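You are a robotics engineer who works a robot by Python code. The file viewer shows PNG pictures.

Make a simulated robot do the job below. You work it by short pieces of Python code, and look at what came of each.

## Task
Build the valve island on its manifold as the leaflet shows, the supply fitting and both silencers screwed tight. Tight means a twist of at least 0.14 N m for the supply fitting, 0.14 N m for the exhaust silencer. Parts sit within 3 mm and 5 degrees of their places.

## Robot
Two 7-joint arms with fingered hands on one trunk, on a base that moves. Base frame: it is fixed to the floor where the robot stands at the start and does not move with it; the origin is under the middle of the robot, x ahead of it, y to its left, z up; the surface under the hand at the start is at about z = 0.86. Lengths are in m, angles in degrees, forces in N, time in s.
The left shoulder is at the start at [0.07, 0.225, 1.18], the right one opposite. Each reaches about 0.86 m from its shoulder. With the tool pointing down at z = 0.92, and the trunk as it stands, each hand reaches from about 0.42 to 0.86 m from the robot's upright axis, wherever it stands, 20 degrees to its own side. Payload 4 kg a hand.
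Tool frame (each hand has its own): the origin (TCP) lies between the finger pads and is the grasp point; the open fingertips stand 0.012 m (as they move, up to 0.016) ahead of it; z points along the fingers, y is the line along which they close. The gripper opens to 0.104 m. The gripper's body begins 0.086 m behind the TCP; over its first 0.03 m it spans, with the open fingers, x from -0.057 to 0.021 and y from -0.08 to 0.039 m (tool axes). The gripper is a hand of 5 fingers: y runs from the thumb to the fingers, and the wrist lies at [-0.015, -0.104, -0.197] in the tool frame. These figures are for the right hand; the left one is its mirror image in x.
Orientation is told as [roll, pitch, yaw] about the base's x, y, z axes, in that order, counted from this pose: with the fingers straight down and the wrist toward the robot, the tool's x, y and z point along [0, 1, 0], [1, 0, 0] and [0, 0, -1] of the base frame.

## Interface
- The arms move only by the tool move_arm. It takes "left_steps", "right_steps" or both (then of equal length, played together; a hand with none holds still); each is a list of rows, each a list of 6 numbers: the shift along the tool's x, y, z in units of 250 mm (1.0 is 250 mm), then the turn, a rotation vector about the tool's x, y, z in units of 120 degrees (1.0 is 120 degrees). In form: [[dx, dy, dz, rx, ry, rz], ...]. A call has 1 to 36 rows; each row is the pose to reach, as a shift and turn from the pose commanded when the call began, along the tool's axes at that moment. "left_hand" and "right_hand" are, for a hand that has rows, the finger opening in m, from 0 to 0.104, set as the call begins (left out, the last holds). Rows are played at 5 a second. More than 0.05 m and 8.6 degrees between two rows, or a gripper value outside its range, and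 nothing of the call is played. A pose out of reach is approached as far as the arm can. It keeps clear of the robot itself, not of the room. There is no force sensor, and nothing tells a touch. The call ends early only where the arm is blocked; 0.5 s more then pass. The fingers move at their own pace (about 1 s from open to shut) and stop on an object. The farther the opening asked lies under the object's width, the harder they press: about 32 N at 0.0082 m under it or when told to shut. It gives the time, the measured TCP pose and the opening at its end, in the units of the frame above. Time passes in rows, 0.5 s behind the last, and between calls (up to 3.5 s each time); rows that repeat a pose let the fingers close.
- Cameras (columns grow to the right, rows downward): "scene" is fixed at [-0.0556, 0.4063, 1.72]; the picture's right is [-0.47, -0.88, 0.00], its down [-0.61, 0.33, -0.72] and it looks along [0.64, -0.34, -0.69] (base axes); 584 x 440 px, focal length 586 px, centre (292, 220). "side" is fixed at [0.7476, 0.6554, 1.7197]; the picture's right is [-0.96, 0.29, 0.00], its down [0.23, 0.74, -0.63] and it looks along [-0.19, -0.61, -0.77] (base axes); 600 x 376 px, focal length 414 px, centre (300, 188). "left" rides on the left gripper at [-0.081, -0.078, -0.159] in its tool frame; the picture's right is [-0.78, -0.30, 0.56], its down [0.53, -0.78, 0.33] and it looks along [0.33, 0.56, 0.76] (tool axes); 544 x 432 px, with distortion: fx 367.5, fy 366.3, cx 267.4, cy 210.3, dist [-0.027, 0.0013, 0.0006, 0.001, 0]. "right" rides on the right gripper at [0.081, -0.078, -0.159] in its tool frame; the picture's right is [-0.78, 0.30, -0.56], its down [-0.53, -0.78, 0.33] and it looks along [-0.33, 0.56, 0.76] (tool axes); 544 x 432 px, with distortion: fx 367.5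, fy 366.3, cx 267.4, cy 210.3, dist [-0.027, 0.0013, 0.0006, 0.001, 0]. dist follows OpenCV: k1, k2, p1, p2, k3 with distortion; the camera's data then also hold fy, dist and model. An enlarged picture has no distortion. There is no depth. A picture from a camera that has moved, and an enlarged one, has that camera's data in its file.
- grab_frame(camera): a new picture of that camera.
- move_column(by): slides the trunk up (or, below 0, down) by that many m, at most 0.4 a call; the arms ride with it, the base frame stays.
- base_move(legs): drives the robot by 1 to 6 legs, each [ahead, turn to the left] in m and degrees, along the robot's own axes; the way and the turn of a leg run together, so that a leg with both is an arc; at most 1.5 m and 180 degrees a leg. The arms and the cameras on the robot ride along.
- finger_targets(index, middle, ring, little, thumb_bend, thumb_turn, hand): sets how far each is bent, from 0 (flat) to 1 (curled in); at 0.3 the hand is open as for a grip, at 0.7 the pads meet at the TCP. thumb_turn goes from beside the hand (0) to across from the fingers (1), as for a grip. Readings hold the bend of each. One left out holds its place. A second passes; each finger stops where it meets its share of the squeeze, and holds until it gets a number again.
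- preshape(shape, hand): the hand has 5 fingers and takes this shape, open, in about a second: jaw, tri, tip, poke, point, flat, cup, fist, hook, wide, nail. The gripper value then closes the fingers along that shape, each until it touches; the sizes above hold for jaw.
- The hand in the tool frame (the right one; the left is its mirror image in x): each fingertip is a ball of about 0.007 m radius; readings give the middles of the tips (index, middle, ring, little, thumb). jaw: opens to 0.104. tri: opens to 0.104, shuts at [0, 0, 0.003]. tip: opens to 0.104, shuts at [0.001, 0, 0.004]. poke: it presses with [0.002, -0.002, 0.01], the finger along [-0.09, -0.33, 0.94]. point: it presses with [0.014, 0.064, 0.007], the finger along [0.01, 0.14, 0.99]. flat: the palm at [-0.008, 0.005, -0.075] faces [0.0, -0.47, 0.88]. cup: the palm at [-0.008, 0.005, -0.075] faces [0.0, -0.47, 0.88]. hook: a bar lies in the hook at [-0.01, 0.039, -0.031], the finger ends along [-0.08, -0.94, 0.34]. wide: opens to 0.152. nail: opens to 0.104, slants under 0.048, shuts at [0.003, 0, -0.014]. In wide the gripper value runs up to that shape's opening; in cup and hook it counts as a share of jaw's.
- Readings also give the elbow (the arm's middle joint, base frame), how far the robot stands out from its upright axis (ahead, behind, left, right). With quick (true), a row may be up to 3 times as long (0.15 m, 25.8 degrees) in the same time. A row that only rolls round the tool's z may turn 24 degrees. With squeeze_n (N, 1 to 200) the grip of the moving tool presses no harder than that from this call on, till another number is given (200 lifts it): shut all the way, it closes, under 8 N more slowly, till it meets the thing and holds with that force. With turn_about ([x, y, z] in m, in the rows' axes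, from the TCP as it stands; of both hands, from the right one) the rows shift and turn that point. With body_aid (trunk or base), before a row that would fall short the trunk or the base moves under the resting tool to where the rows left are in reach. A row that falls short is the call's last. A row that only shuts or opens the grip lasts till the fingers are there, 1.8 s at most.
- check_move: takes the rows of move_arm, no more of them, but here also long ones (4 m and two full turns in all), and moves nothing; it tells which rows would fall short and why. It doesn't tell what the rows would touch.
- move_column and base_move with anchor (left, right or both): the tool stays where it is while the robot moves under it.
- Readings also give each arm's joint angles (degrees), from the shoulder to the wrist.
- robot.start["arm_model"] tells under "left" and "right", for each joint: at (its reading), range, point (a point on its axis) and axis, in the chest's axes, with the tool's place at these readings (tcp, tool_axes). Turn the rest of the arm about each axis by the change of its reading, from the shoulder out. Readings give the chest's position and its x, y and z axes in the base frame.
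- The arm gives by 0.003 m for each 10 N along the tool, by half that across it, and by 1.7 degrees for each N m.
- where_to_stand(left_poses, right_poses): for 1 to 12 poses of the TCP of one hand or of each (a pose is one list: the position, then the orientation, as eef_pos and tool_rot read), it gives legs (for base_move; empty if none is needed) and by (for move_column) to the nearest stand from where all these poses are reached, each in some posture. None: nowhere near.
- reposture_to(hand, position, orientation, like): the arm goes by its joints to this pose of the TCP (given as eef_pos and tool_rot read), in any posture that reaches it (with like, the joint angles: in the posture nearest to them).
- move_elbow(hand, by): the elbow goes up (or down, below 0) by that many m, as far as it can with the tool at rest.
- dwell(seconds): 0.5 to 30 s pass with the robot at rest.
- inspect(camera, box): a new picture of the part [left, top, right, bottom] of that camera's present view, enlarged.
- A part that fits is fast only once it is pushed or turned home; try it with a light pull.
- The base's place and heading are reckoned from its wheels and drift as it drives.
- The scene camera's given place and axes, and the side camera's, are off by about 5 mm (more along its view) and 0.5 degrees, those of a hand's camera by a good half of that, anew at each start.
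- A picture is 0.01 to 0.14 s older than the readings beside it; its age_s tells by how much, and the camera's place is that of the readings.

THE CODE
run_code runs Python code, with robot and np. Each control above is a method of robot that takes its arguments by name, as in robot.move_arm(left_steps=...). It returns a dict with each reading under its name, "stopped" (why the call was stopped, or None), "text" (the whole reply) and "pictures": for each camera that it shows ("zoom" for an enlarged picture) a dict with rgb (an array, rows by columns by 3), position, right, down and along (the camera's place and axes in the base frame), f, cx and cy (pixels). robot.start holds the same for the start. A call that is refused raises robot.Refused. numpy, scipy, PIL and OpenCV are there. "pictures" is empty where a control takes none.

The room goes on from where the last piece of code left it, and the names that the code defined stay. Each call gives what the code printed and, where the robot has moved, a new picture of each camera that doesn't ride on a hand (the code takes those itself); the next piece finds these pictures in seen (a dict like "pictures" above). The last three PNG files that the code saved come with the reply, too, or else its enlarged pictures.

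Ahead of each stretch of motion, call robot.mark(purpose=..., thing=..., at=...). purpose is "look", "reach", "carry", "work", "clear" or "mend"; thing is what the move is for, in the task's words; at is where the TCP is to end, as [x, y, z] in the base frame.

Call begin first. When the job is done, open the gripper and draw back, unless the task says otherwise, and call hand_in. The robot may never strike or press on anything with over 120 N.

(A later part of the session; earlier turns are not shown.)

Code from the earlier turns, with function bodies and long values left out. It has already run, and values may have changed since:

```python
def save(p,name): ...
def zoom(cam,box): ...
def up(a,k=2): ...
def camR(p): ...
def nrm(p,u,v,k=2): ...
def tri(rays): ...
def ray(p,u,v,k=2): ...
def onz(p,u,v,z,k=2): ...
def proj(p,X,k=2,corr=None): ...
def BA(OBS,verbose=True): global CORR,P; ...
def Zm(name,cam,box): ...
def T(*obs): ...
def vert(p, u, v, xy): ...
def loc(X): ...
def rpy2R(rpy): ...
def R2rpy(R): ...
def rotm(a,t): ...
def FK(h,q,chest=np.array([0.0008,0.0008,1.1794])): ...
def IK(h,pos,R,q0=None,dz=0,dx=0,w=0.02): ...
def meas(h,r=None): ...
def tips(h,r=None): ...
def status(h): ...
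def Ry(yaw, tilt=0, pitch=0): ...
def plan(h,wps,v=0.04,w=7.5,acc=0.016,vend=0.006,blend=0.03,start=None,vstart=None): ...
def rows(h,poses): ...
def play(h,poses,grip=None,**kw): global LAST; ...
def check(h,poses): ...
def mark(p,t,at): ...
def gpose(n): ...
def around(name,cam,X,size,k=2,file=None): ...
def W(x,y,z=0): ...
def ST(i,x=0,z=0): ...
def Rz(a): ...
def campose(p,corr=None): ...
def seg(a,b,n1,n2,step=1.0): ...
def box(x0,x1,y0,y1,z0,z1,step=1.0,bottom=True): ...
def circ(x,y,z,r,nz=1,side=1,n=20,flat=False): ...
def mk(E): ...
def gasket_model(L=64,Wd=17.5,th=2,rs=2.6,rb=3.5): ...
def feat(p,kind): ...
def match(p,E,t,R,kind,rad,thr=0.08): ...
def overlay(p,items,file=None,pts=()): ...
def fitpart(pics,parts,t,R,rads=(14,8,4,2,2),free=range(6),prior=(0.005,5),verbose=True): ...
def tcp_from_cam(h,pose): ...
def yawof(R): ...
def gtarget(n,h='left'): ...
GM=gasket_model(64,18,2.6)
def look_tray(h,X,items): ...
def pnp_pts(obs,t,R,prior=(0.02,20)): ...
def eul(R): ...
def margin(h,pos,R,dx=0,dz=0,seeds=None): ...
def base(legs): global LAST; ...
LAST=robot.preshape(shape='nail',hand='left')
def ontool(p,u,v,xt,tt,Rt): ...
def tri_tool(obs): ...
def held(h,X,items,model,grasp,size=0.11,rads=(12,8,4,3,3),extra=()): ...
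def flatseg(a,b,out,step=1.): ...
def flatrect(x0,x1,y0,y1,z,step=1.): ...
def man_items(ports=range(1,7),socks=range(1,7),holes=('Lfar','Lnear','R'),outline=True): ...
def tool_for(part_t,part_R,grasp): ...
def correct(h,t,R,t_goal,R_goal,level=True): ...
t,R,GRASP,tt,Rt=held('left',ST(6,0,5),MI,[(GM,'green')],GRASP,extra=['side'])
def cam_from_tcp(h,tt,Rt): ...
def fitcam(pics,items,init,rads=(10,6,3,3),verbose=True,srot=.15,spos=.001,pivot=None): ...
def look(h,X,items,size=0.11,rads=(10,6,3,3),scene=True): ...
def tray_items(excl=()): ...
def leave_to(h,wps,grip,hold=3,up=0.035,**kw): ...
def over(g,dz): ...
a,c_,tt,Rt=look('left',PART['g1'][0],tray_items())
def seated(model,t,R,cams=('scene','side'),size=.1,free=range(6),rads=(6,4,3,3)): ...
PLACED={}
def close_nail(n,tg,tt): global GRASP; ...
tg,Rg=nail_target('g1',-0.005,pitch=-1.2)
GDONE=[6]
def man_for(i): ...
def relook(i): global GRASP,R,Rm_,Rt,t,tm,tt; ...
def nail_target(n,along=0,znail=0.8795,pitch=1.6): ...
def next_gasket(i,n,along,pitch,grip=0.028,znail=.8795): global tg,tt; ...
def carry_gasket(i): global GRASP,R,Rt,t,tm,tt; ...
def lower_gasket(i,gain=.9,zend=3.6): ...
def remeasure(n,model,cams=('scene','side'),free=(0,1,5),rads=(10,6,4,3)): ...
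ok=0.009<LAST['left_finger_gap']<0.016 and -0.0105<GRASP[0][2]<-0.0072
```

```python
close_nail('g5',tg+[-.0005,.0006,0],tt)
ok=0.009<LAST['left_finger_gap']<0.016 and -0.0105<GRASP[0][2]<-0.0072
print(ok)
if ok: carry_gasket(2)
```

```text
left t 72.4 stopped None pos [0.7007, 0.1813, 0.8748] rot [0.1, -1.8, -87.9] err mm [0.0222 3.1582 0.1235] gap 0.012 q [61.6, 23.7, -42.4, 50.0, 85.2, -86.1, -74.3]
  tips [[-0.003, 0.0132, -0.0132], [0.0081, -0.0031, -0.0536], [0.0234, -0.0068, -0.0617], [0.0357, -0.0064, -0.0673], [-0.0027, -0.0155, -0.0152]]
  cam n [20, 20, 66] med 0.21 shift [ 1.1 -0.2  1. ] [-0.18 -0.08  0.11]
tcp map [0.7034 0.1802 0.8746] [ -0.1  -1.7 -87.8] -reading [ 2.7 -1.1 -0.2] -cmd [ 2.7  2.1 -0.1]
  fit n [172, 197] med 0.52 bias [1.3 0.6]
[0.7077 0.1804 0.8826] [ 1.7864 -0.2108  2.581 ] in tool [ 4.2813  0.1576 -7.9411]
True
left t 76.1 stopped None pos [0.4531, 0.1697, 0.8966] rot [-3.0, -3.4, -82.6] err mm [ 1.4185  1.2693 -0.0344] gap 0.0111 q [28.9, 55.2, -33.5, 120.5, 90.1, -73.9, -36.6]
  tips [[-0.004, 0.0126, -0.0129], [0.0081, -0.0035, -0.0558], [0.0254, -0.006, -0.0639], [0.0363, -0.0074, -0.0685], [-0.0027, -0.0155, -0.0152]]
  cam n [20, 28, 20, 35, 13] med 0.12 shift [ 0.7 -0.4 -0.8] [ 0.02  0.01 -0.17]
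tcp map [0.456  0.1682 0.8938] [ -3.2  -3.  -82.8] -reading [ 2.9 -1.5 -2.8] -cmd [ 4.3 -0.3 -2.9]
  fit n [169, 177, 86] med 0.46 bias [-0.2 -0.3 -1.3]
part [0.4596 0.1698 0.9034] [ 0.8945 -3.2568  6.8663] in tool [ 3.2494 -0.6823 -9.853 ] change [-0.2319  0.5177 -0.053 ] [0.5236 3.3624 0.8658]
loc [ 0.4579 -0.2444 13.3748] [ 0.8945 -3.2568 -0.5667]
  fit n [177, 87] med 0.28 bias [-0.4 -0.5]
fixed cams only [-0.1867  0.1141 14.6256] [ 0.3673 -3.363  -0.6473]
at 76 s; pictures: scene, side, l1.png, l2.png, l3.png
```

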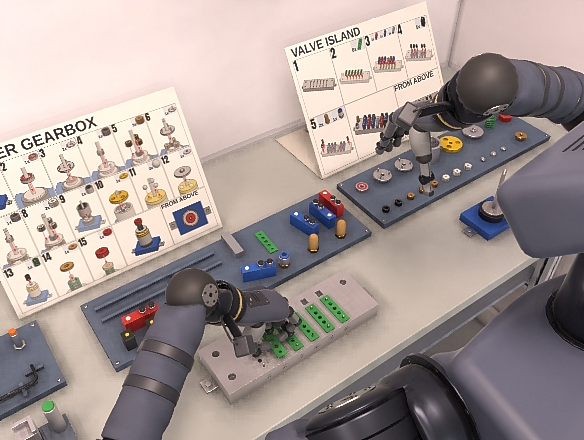

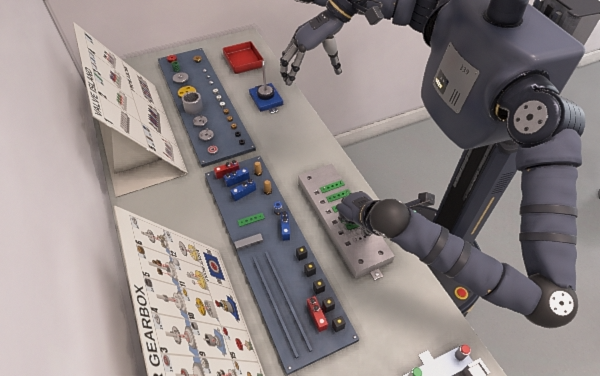

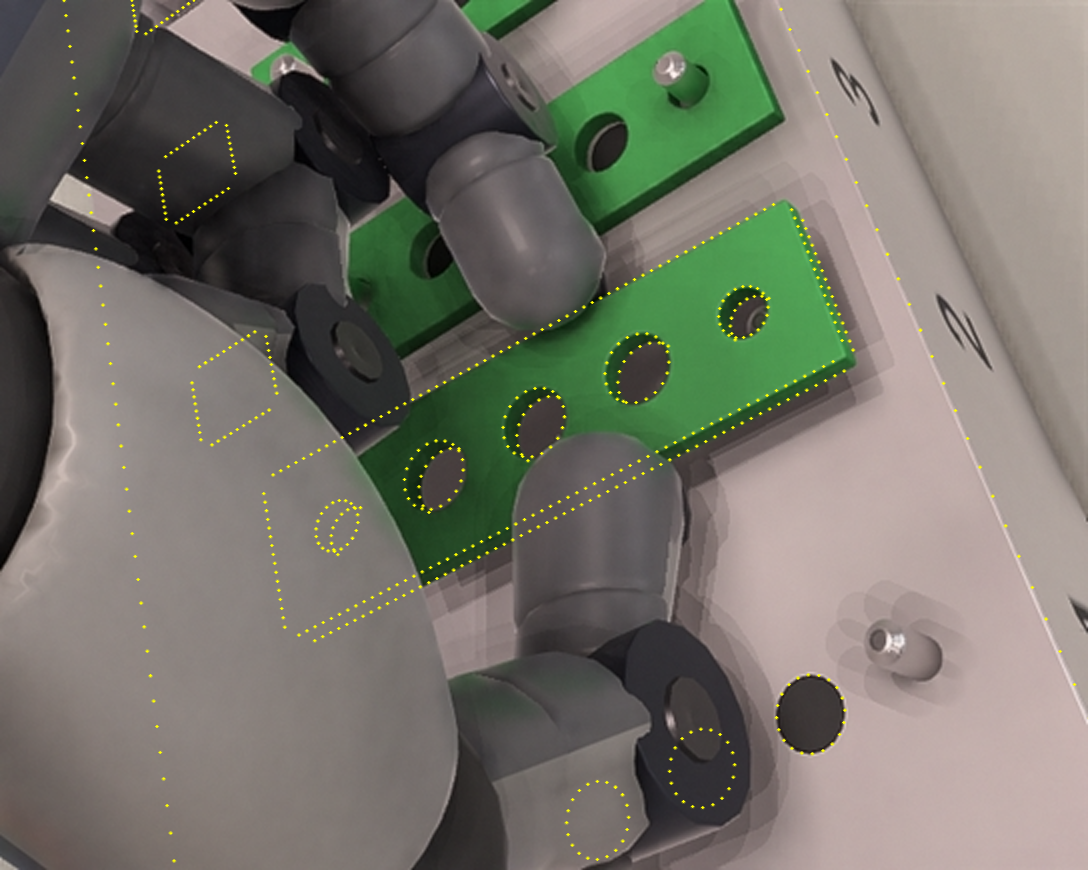

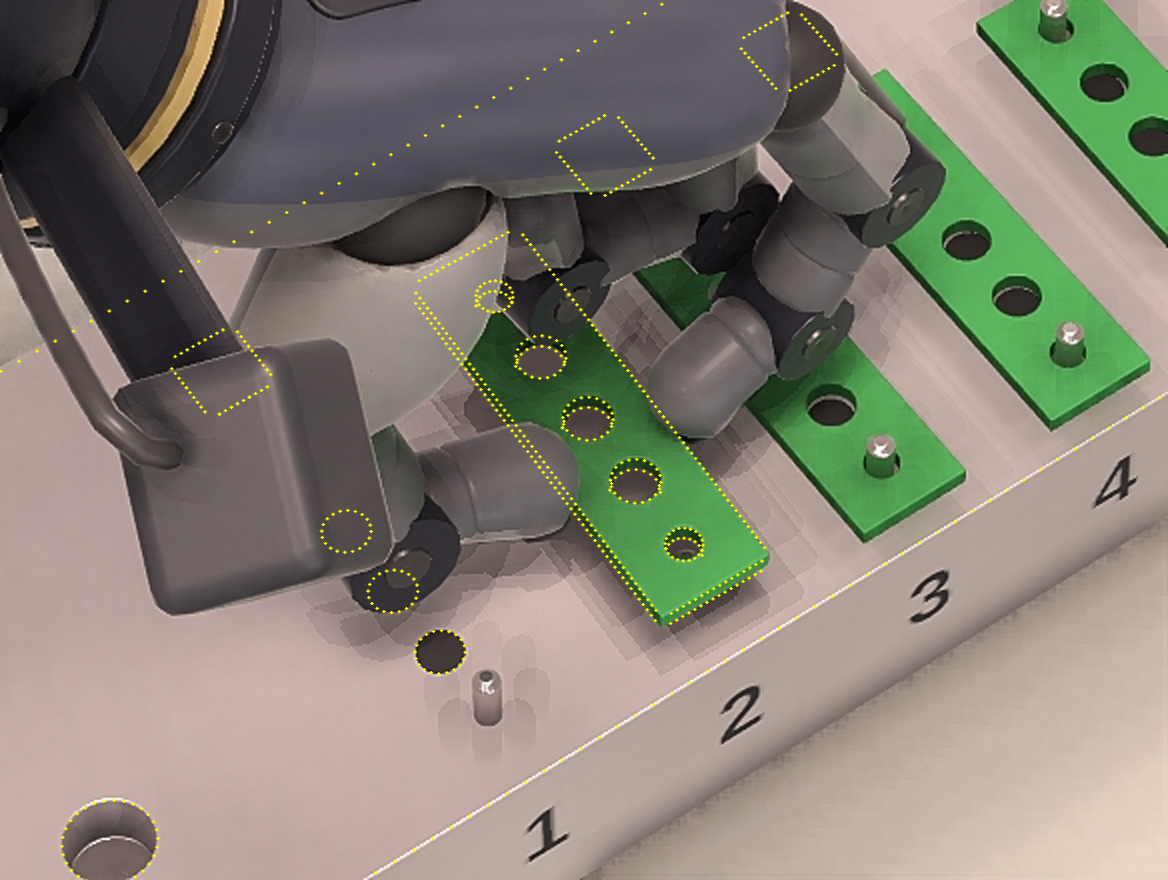

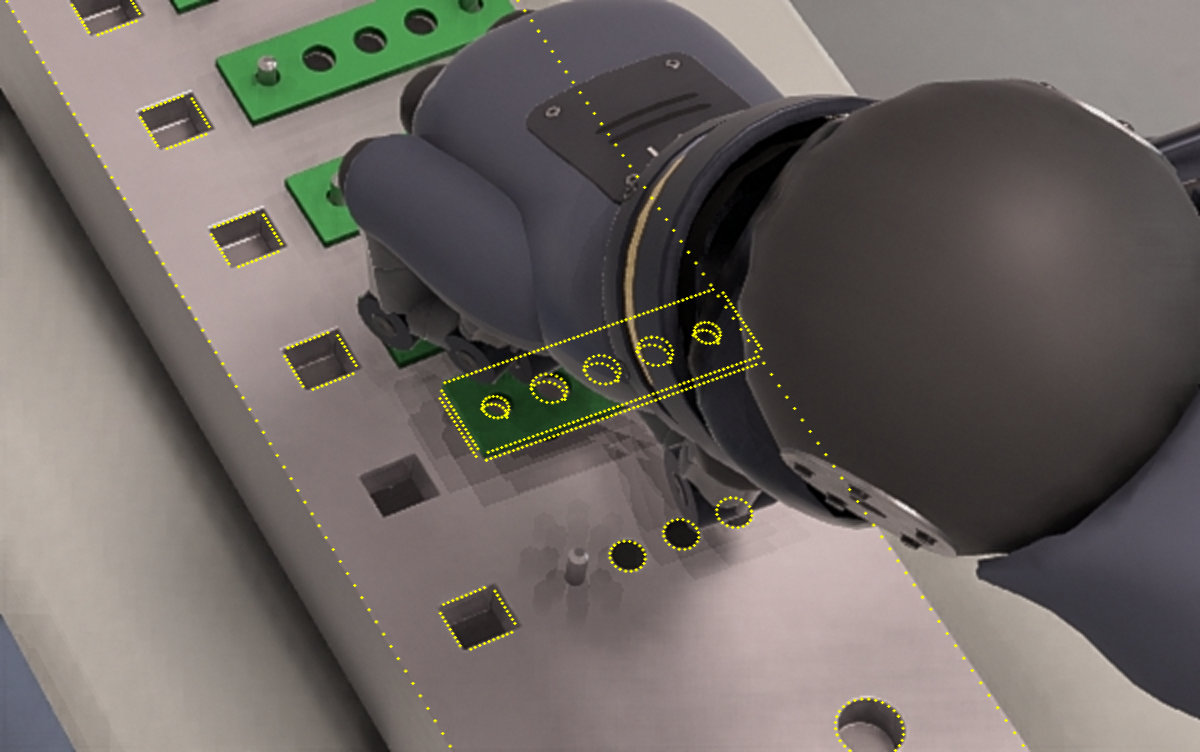

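```python
def flat(tR,z=None):
    t_=tR[0].copy()
    if z is not None: t_[2]=z
    return t_,Rz(yawof(tR[1]))
def man_for(i):
    it=man_items(ports=[k for k in range(1,7) if k!=i and k not in GDONE],socks=[k for k in range(1,7) if k!=i])
    return it+[(GM,'green')+flat(PLACED[f'G{k}']) for k in GDONE if f'G{k}' in PLACED and abs(k-i)<3]
lower_gasket(2,gain=.9)
```

```text
left t 77.6 stopped None pos [0.4537, 0.1696, 0.8867] rot [-5.6, -3.5, -82.0] err mm [2.5867 1.2189 0.2977] gap 0.0111 q [28.7, 54.3, -34.2, 118.3, 90.9, -74.5, -36.8]
  tips [[-0.004, 0.0126, -0.0129], [0.0081, -0.0035, -0.0558], [0.0254, -0.006, -0.0639], [0.0363, -0.0074, -0.0685], [-0.0027, -0.0155, -0.0152]]
  cam n [21, 34, 30, 103, 26, 26, 72, 13, 64, 80] med 0.23 shift [-0.3 -0.4  1.8] [ 0.07 -0.1  -0.21]
tcp map [0.4558 0.168  0.8863] [ -5.7  -3.1 -82.2] -reading [ 2.1 -1.6 -0.4] -cmd [ 4.7 -0.4 -0.1]
  fit n [159, 178, 64] med 0.33 bias [-0.2 -0.4 -0.2]
part [0.4593 0.1703 0.8966] [2.4661 0.4403 6.7535] in tool [  2.7756  -1.2472 -10.7394] change [-0.4738 -0.5649 -0.8864] [ 1.7073 -1.2258  0.2949]
loc [0.2153 0.2141 6.591 ] [ 2.4661  0.4403 -0.6795]
  fit n [173, 64] med 0.28 bias [-0.2 -0.3]
fixed cams only [0.3612 0.025  5.9195] [ 3.1638 -1.0491 -0.0965]
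at 78 s; pictures: scene, side, l1.png, l2.png, l3.png
```

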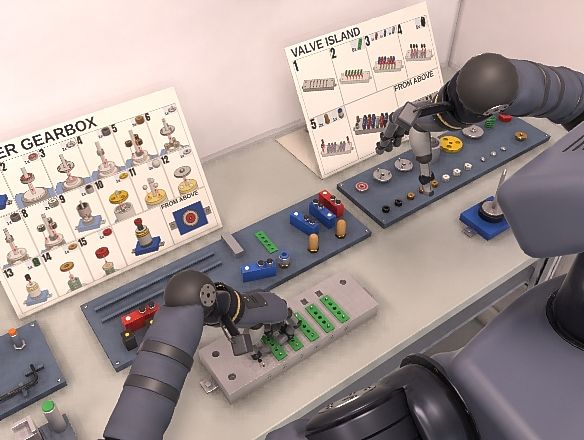

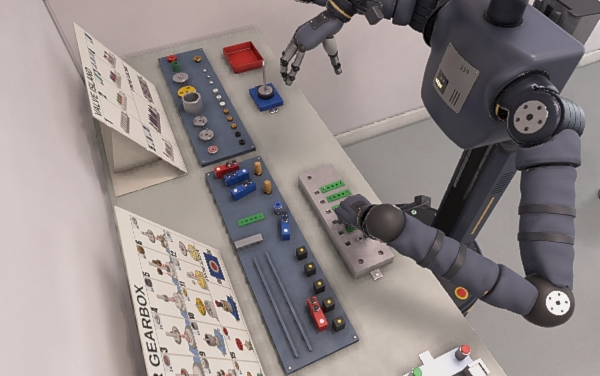

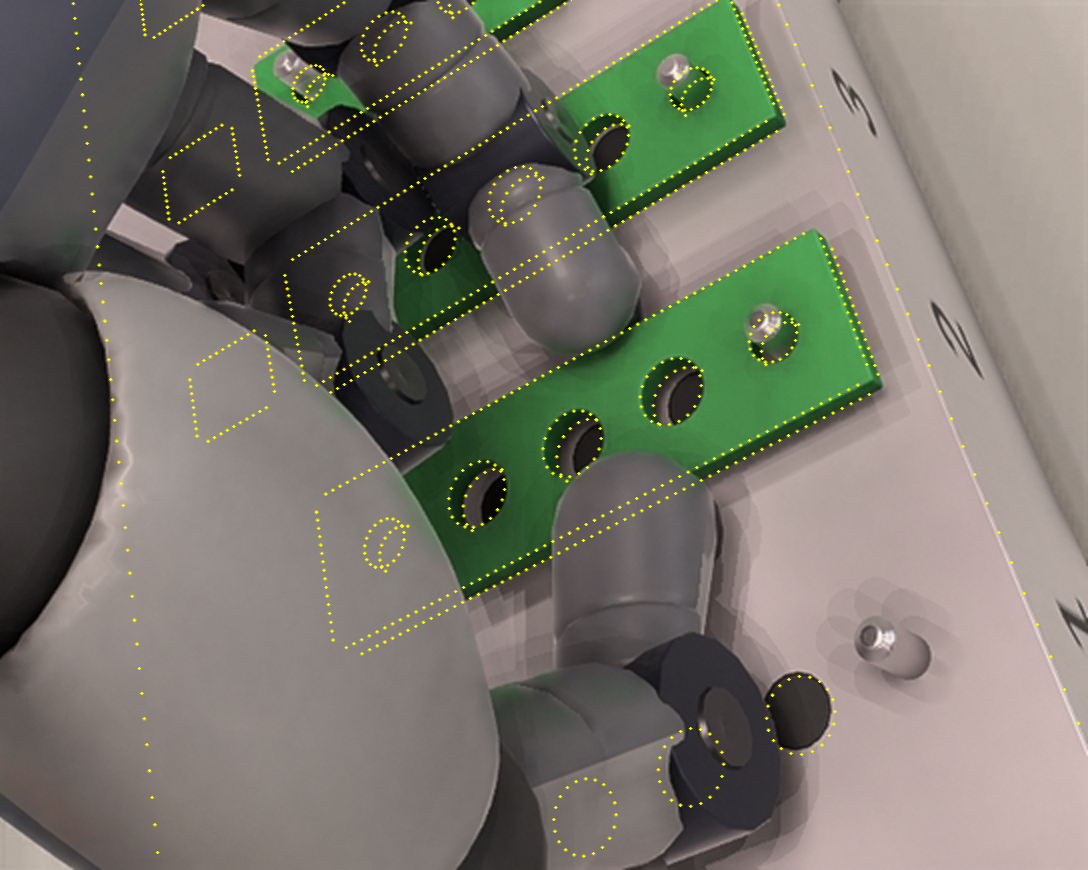

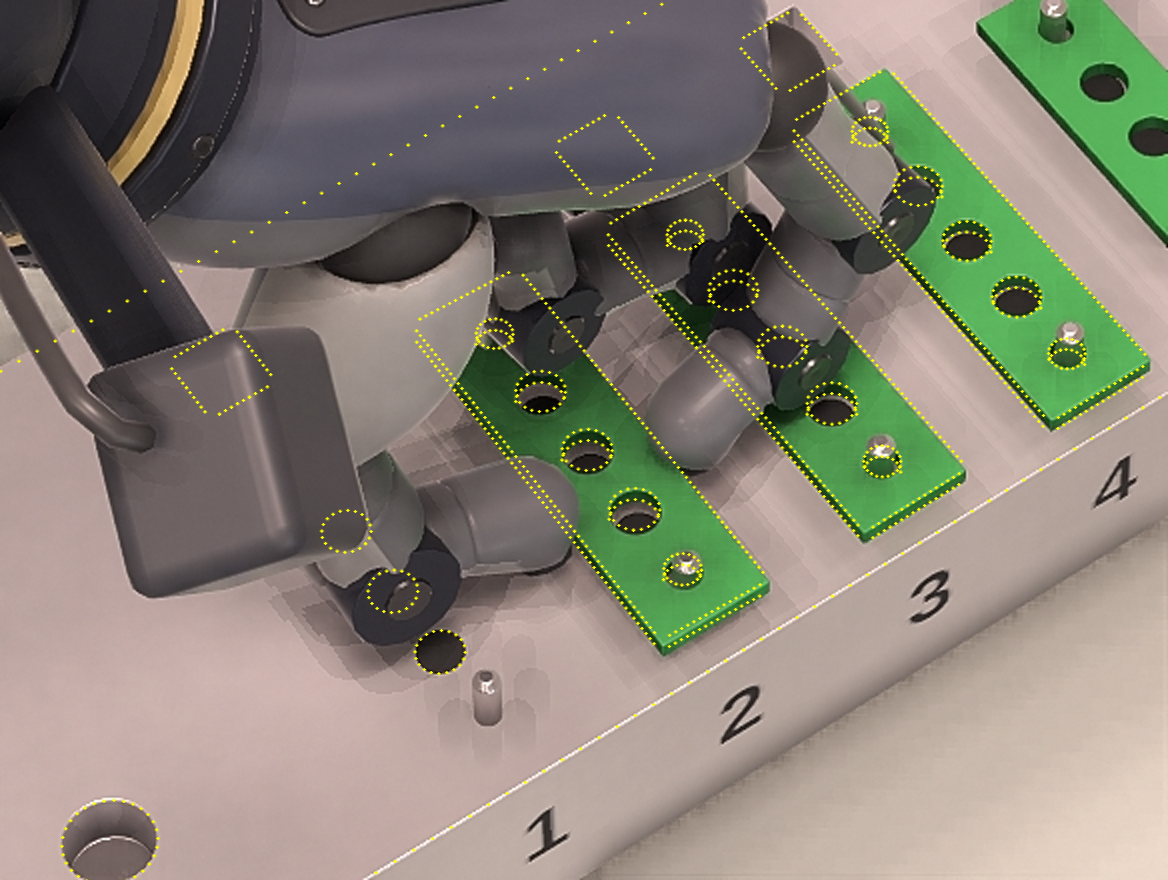

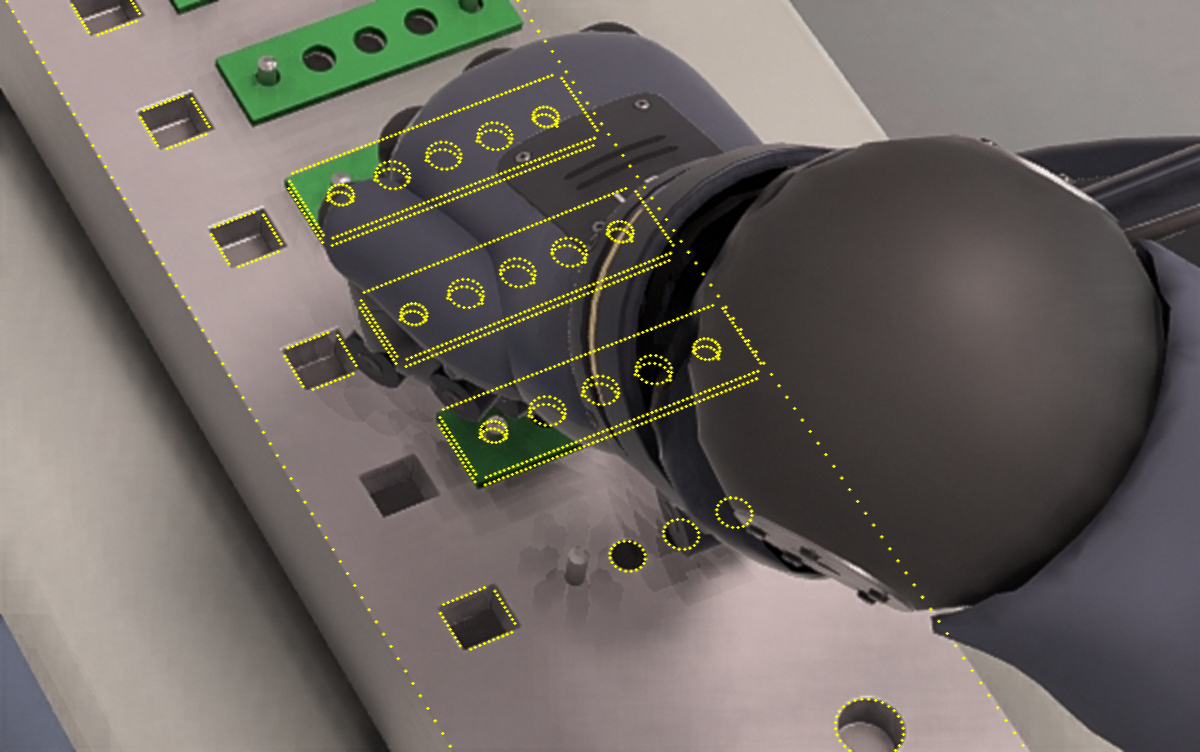

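```python
remeasure('g6',[(GM,'green')])
next_gasket(2,'g6',-0.002,0,grip=0.025,znail=.8735)
```

```text
fit n [242, 255] med 0.33 bias [-0.1 -0.2]
g6 [0.6972 0.066  0.8762] 4.545751862358247 moved [-0.2636  0.104   0.    ]
left t 81.8 stopped None pos [0.6975, 0.0648, 0.8687] rot [-0.1, 0.3, -85.2] err mm [ 2.2477  1.1829 -0.7912] gap 0.0259 q [61.5, 14.1, -47.3, 53.7, 78.8, -79.1, -60.3]
  tips [[-0.002, 0.0197, -0.0143], [0.0081, -0.0038, -0.0472], [0.025, -0.0062, -0.0556], [0.0371, -0.0085, -0.062], [-0.0019, -0.0207, -0.0149]]
  cam n [215, 11, 161, 13] med 0.24 shift [-0.3  1.   0.8] [-0.09 -0.12 -0.19]
tcp map [0.6991 0.0648 0.8686] [ -0.2   0.5 -85.4] -reading [ 1.6  0.  -0.1] -cmd [ 3.9  1.2 -0.9]
to go [-0.9242  0.7542 -0.2709]
  fit n [93, 0] med 0.06 bias [0.1 0. ]
seated [ 12.6601 -40.1697 -16.4088] [0.1162 0.1949 0.6153]
at 82 s; pictures: scene, side, l1.png, l2.png, l3.png
```

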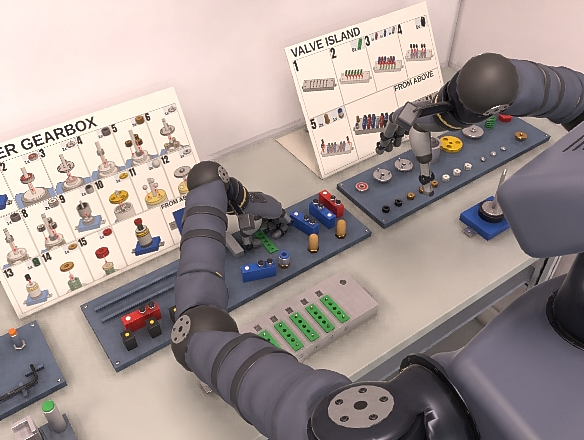

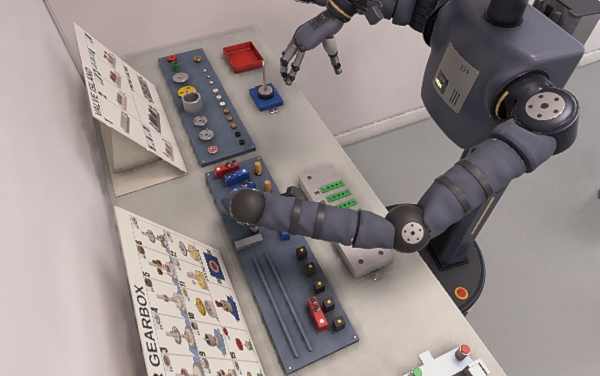

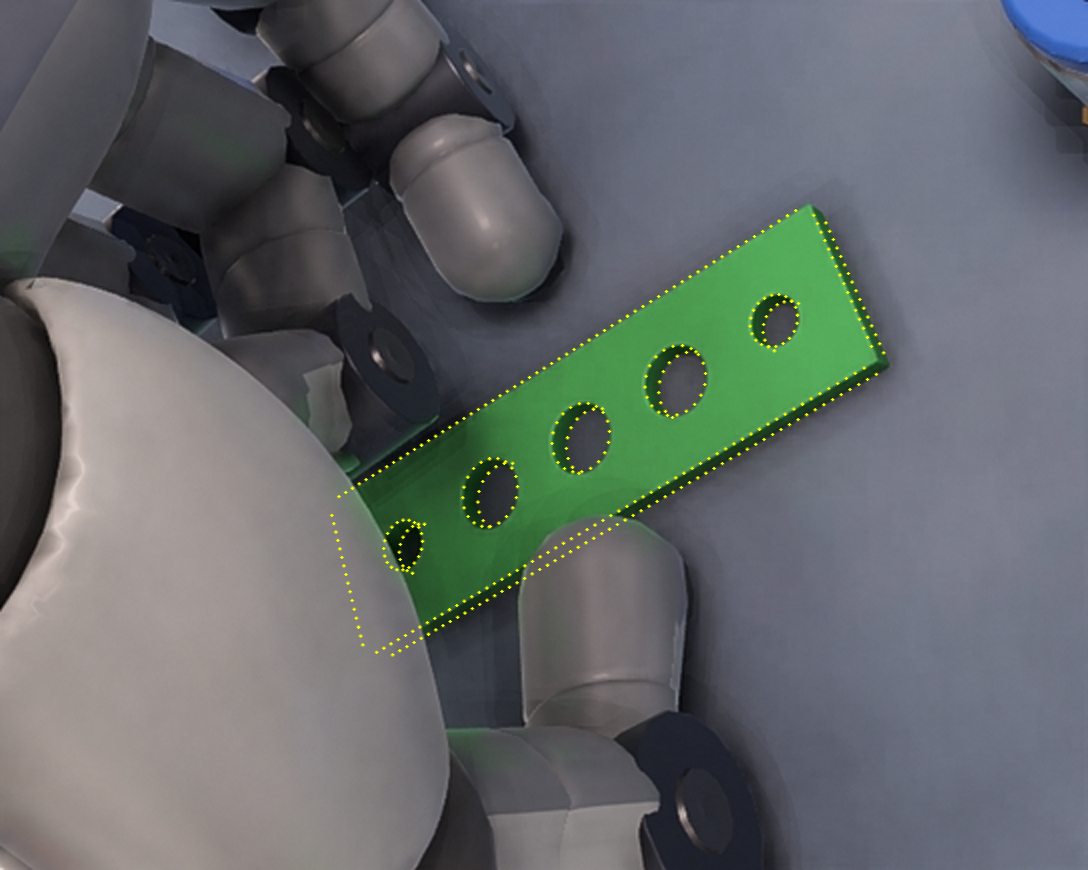

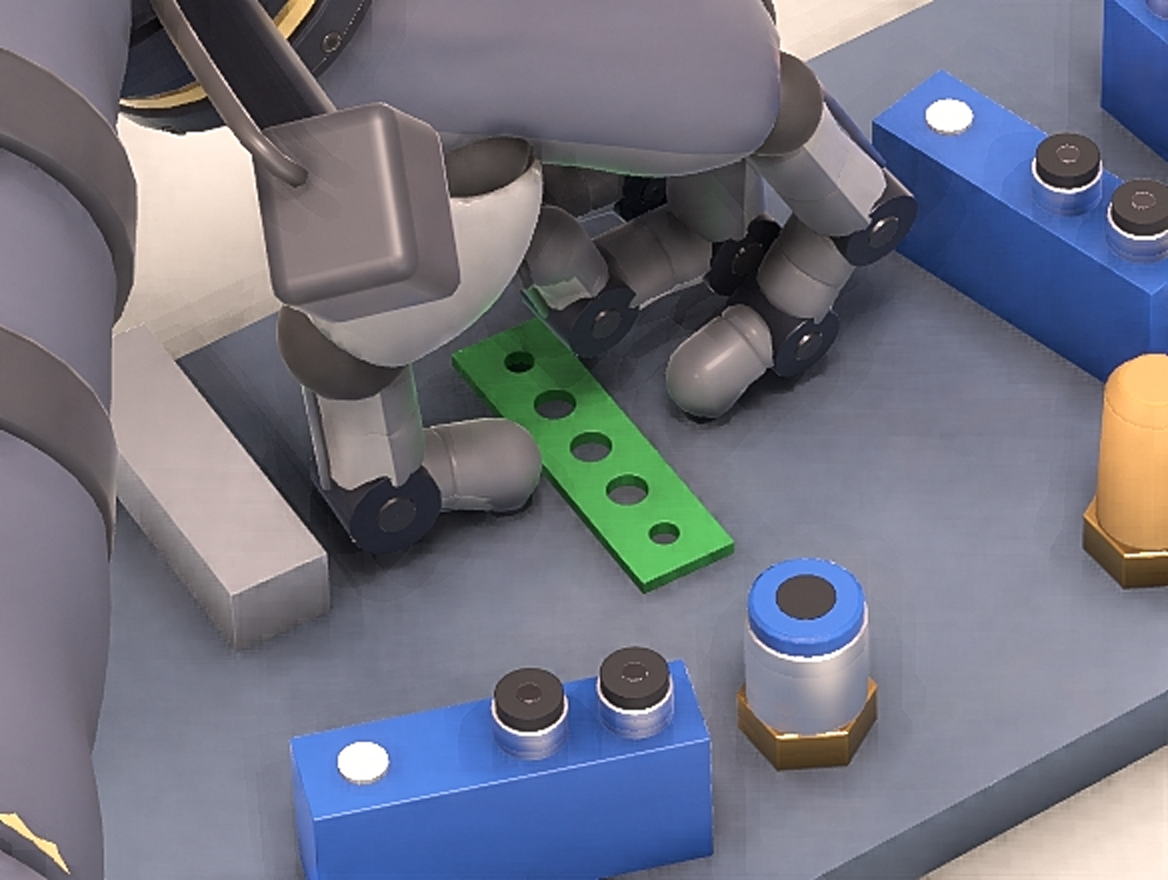

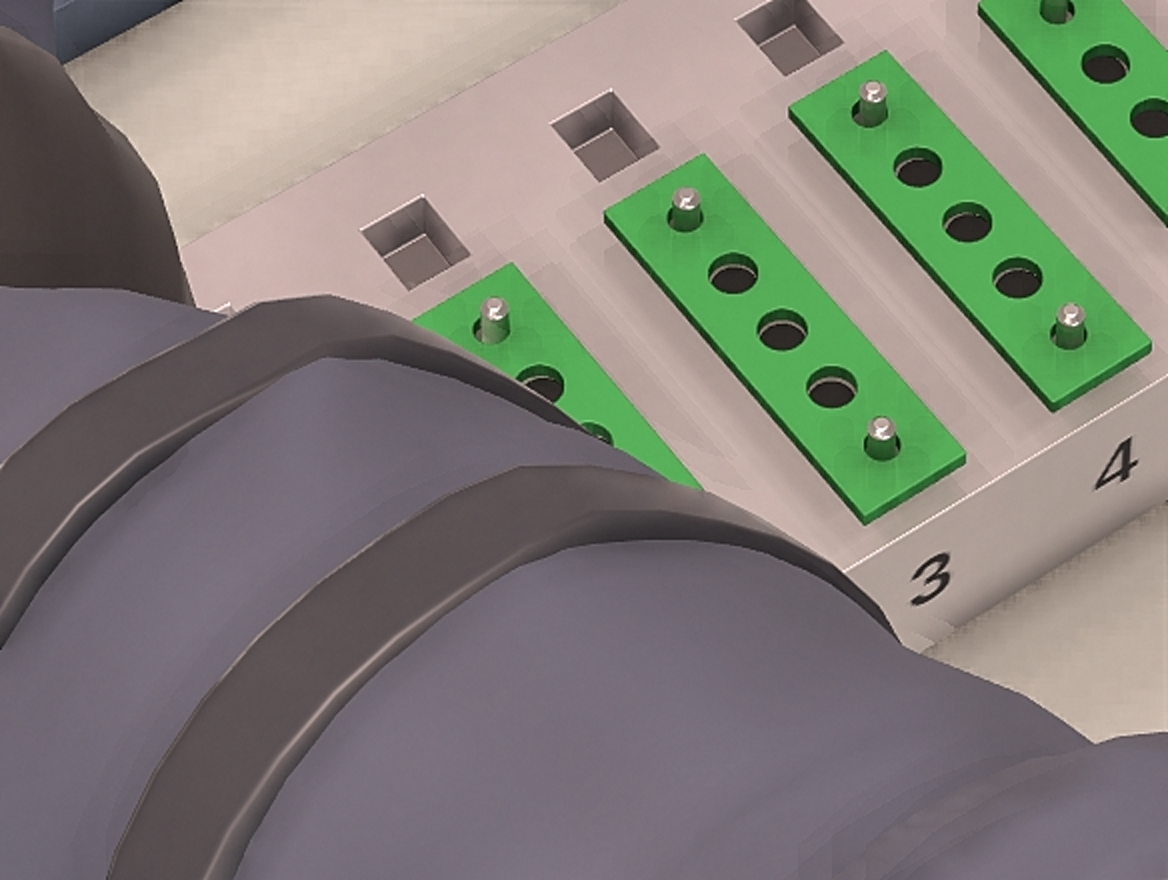

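```python
del PLACED['G2']
tg2=tg+[0,0,-.0017]
close_nail('g6',tg2,tt)
```

```text
left t 84.6 stopped None pos [0.6964, 0.0661, 0.868] rot [-0.1, 0.2, -85.2] err mm [2.0718 1.7287 0.4797] gap 0.0128 q [61.2, 14.4, -47.3, 54.2, 78.7, -79.0, -60.1]
  tips [[-0.0028, 0.0136, -0.013], [0.0084, -0.0028, -0.0556], [0.0253, -0.006, -0.0633], [0.037, -0.0057, -0.0682], [-0.003, -0.0149, -0.0154]]
  cam n [20] med 0.03 shift [ 0.  -0.2 -0. ] [ 0. -0.  0.]
tcp map [0.6983 0.0653 0.8673] [ -0.3   0.5 -85.2] -reading [ 1.9 -0.8 -0.7] -cmd [ 3.9  0.9 -0.2]
  fit n [194, 202] med 0.39 bias [-0.  0.]
[0.6967 0.0653 0.876 ] [1.2113 0.3149 3.8305] in tool [-1.6357 -0.2186 -8.6649]
at 85 s; pictures: scene, side, l1.png, l2.png
```

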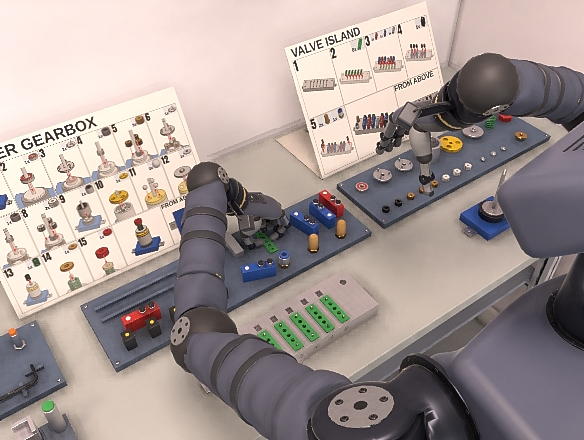

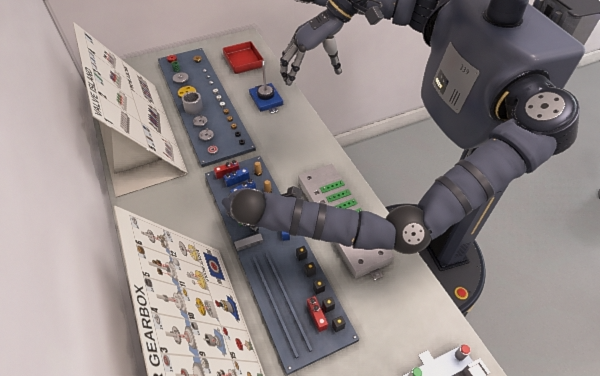

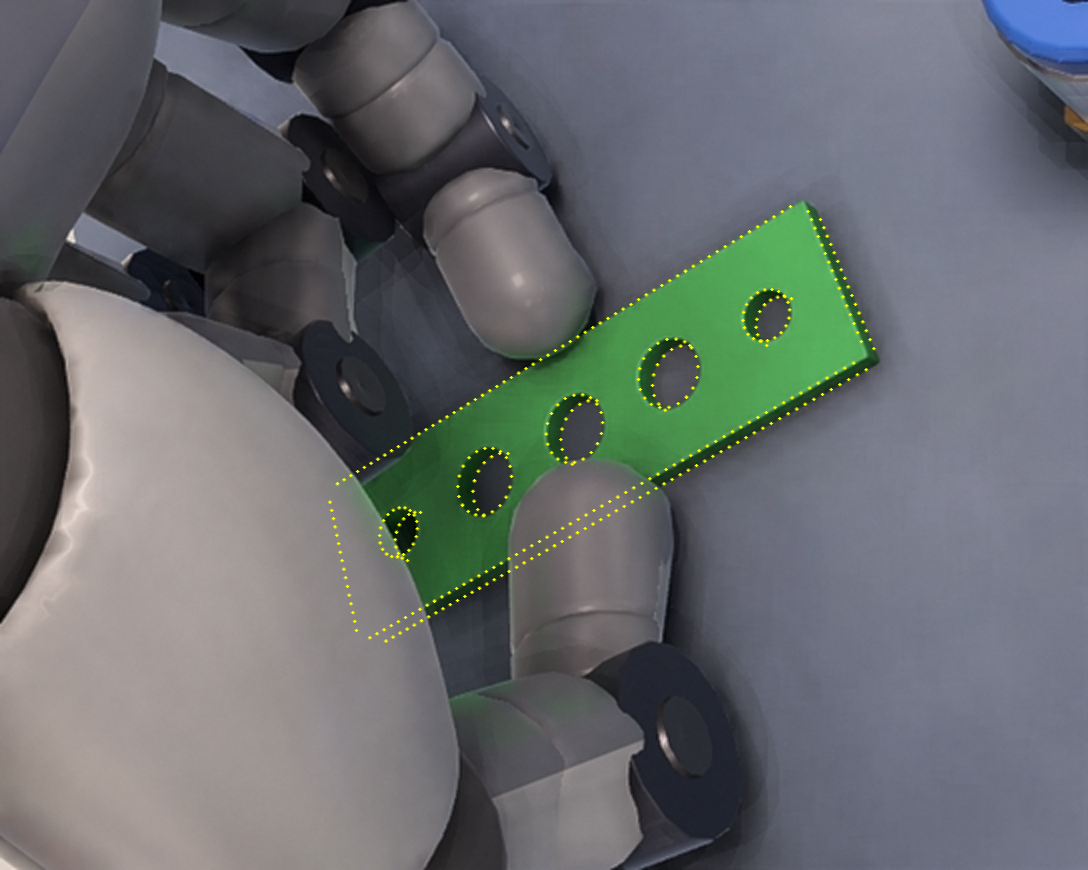

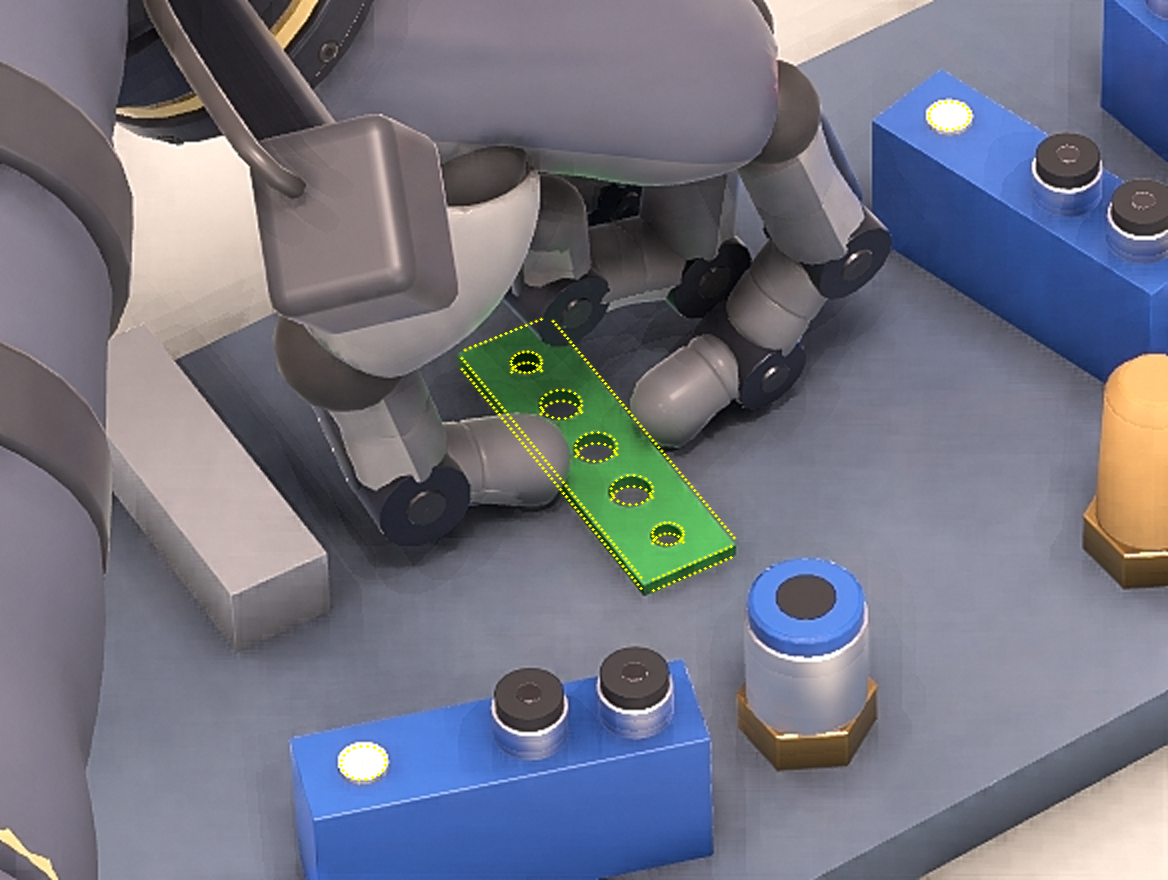

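```python
carry_gasket(1)
```

```text
left t 88.3 stopped None pos [0.453, 0.2032, 0.8973] rot [-3.0, -0.7, -81.4] err mm [0.2467 1.0027 1.0381] gap 0.0125 q [27.6, 59.7, -31.7, 120.0, 92.0, -74.4, -38.5]
  tips [[-0.0028, 0.0136, -0.013], [0.0076, -0.0028, -0.0568], [0.0255, -0.006, -0.0638], [0.0374, -0.0055, -0.0696], [-0.0016, -0.015, -0.0152]]
  cam n [26, 23, 30, 37, 12, 88] med 0.19 shift [-0.3 -0.2  0.2] [-0.07 -0.1  -0.14]
tcp map [0.455  0.2016 0.8958] [ -3.1  -0.5 -81.5] -reading [ 2.  -1.6 -1.5] -cmd [ 2.2 -0.6 -0.5]
  fit n [192, 199, 80] med 0.32 bias [-0.5 -0.4 -0.5]
part [0.4534 0.2022 0.9051] [ 0.0863 -0.6018  6.2569] in tool [-1.9502 -0.7341 -9.1898] change [0.4855 0.4659 0.6102] [-0.1087  0.8785  1.2368]
loc [-1.4821 -0.3248 15.0798] [ 0.0863 -0.6018 -1.176 ]
  fit n [200, 81] med 0.25 bias [-0.3 -0.5]
fixed cams only [-1.5094 -0.5016 14.4349] [ 0.088  -1.9179 -0.8278]
at 88 s; pictures: scene, side, l1.png, l2.png, l3.png
```

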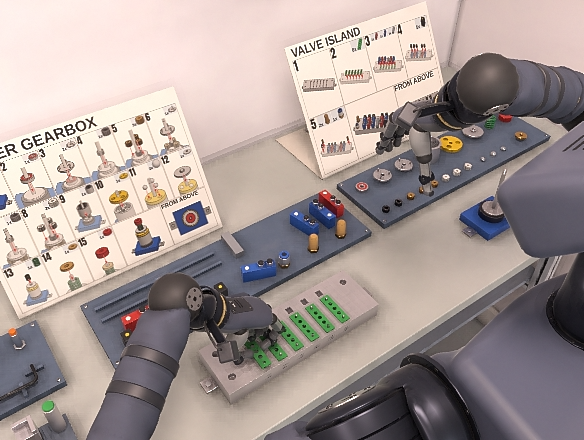

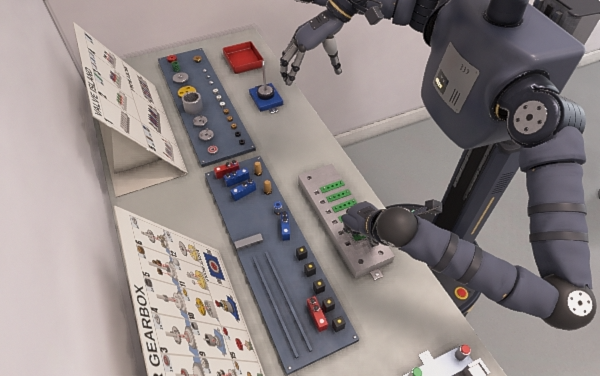

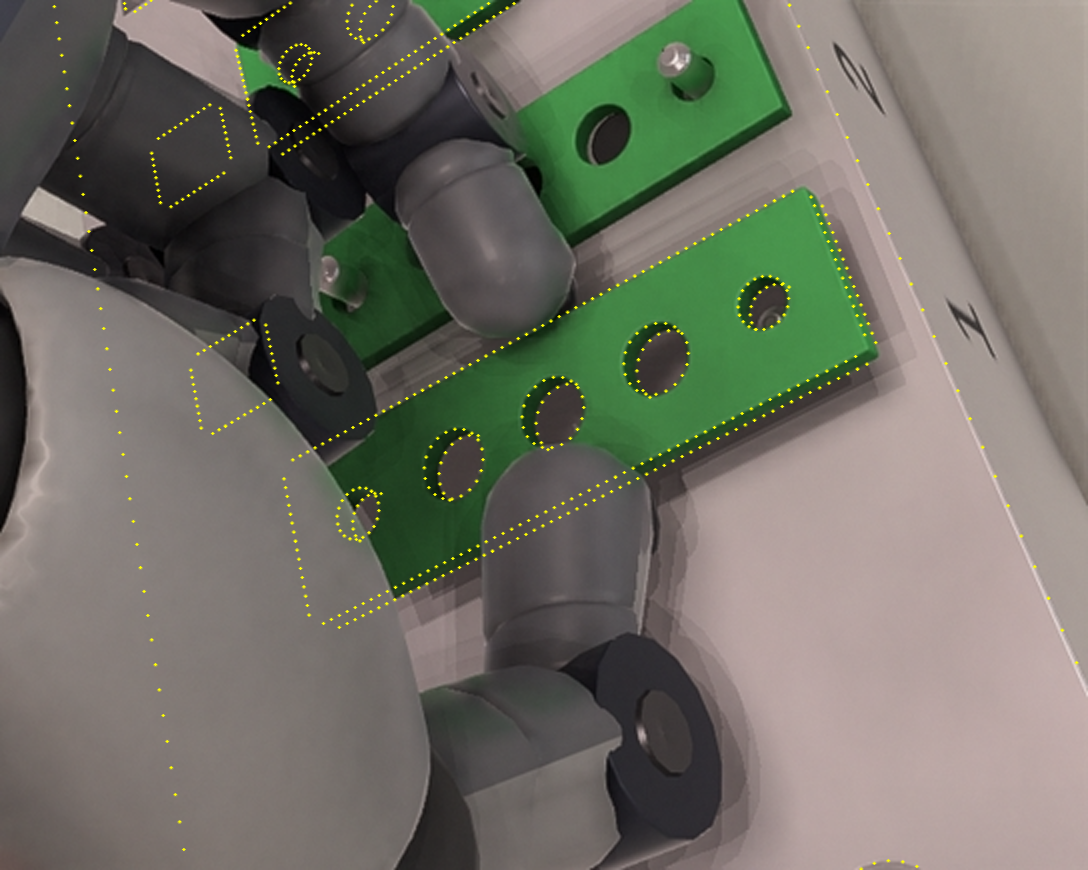

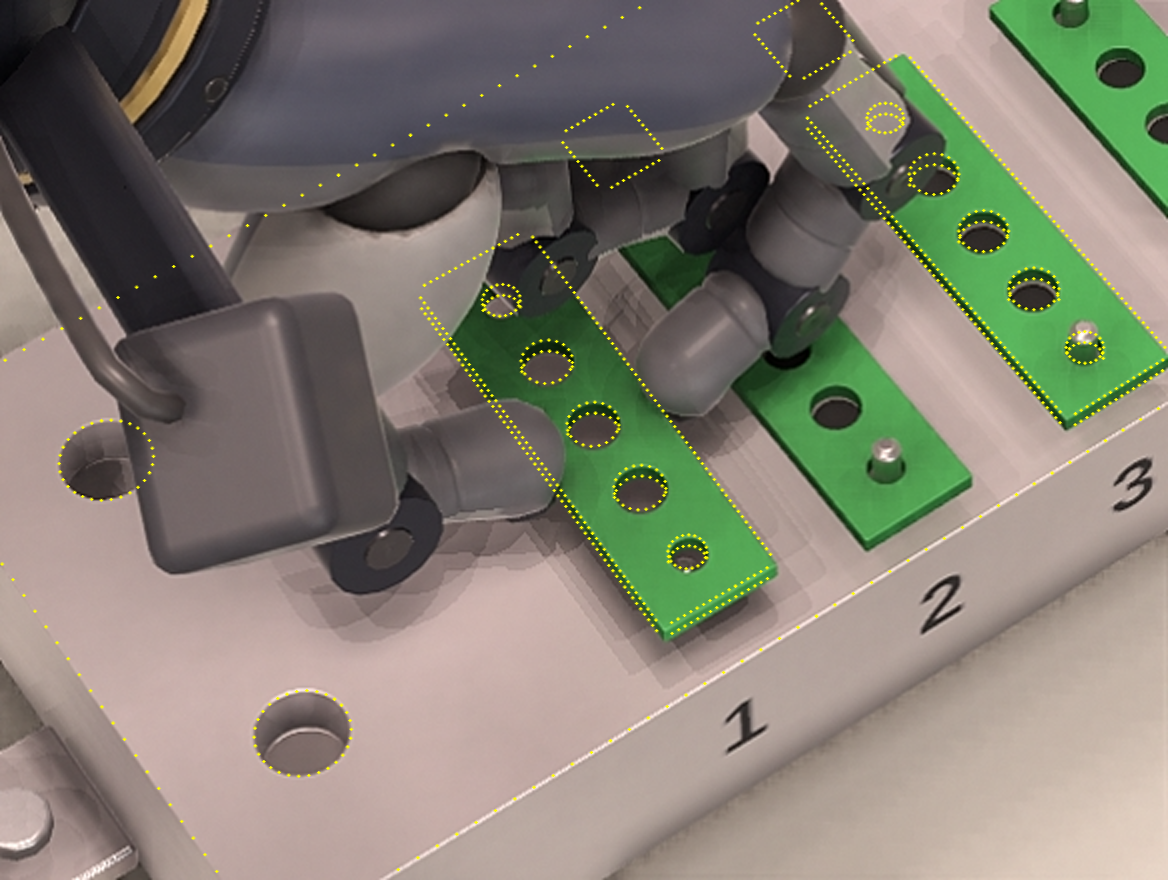

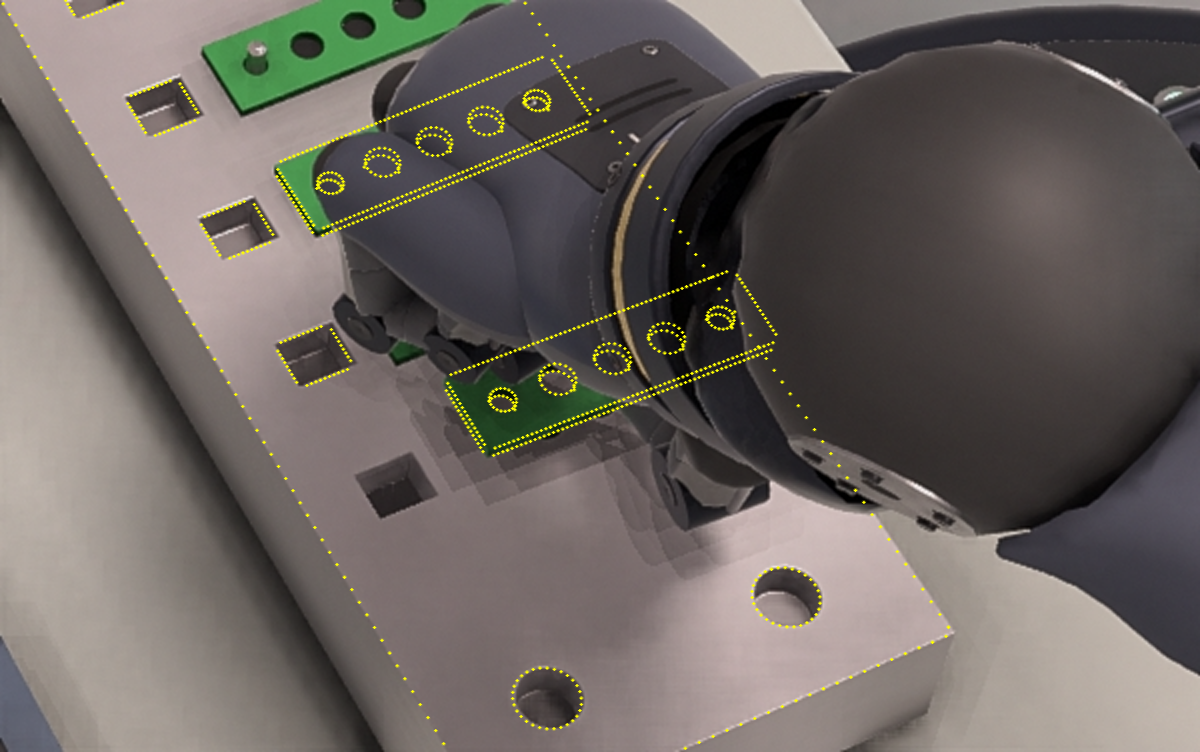

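```python
lower_gasket(1,gain=.75)
```

```text
left t 90.0 stopped None pos [0.4551, 0.2028, 0.8861] rot [-3.2, -0.6, -80.1] err mm [1.3392 0.128  1.0077] gap 0.0125 q [26.5, 59.4, -32.2, 119.3, 90.6, -73.1, -38.3]
  tips [[-0.0041, 0.0132, -0.0128], [0.0076, -0.0028, -0.0568], [0.0255, -0.006, -0.0638], [0.0374, -0.0055, -0.0696], [-0.0028, -0.0148, -0.0149]]
  cam n [26, 28, 30, 33, 20, 79] med 0.23 shift [-0.1  0.6  0.3] [-0.09 -0.1  -0.14]
tcp map [0.4572 0.202  0.8848] [ -3.3  -0.4 -80.2] -reading [ 2.1 -0.8 -1.3] -cmd [ 3.4 -0.7 -0.3]
  fit n [174, 178, 62] med 0.25 bias [-0.3 -0.4 -0.5]
part [0.4552 0.2024 0.8943] [3.1933 0.848  7.103 ] in tool [-2.42   -0.7347 -9.4598] change [-0.4697 -0.0006 -0.2699] [ 3.1025 -1.128   0.284 ]
loc [ 0.3065 -0.3523  4.3288] [ 3.1933  0.848  -0.3299]
  fit n [177, 65] med 0.22 bias [-0.3 -0.4]
fixed cams only [ 0.3244 -0.491   3.8889] [ 3.9656 -0.1967 -0.0386]
at 90 s; pictures: scene, side, l1.png, l2.png, l3.png
```

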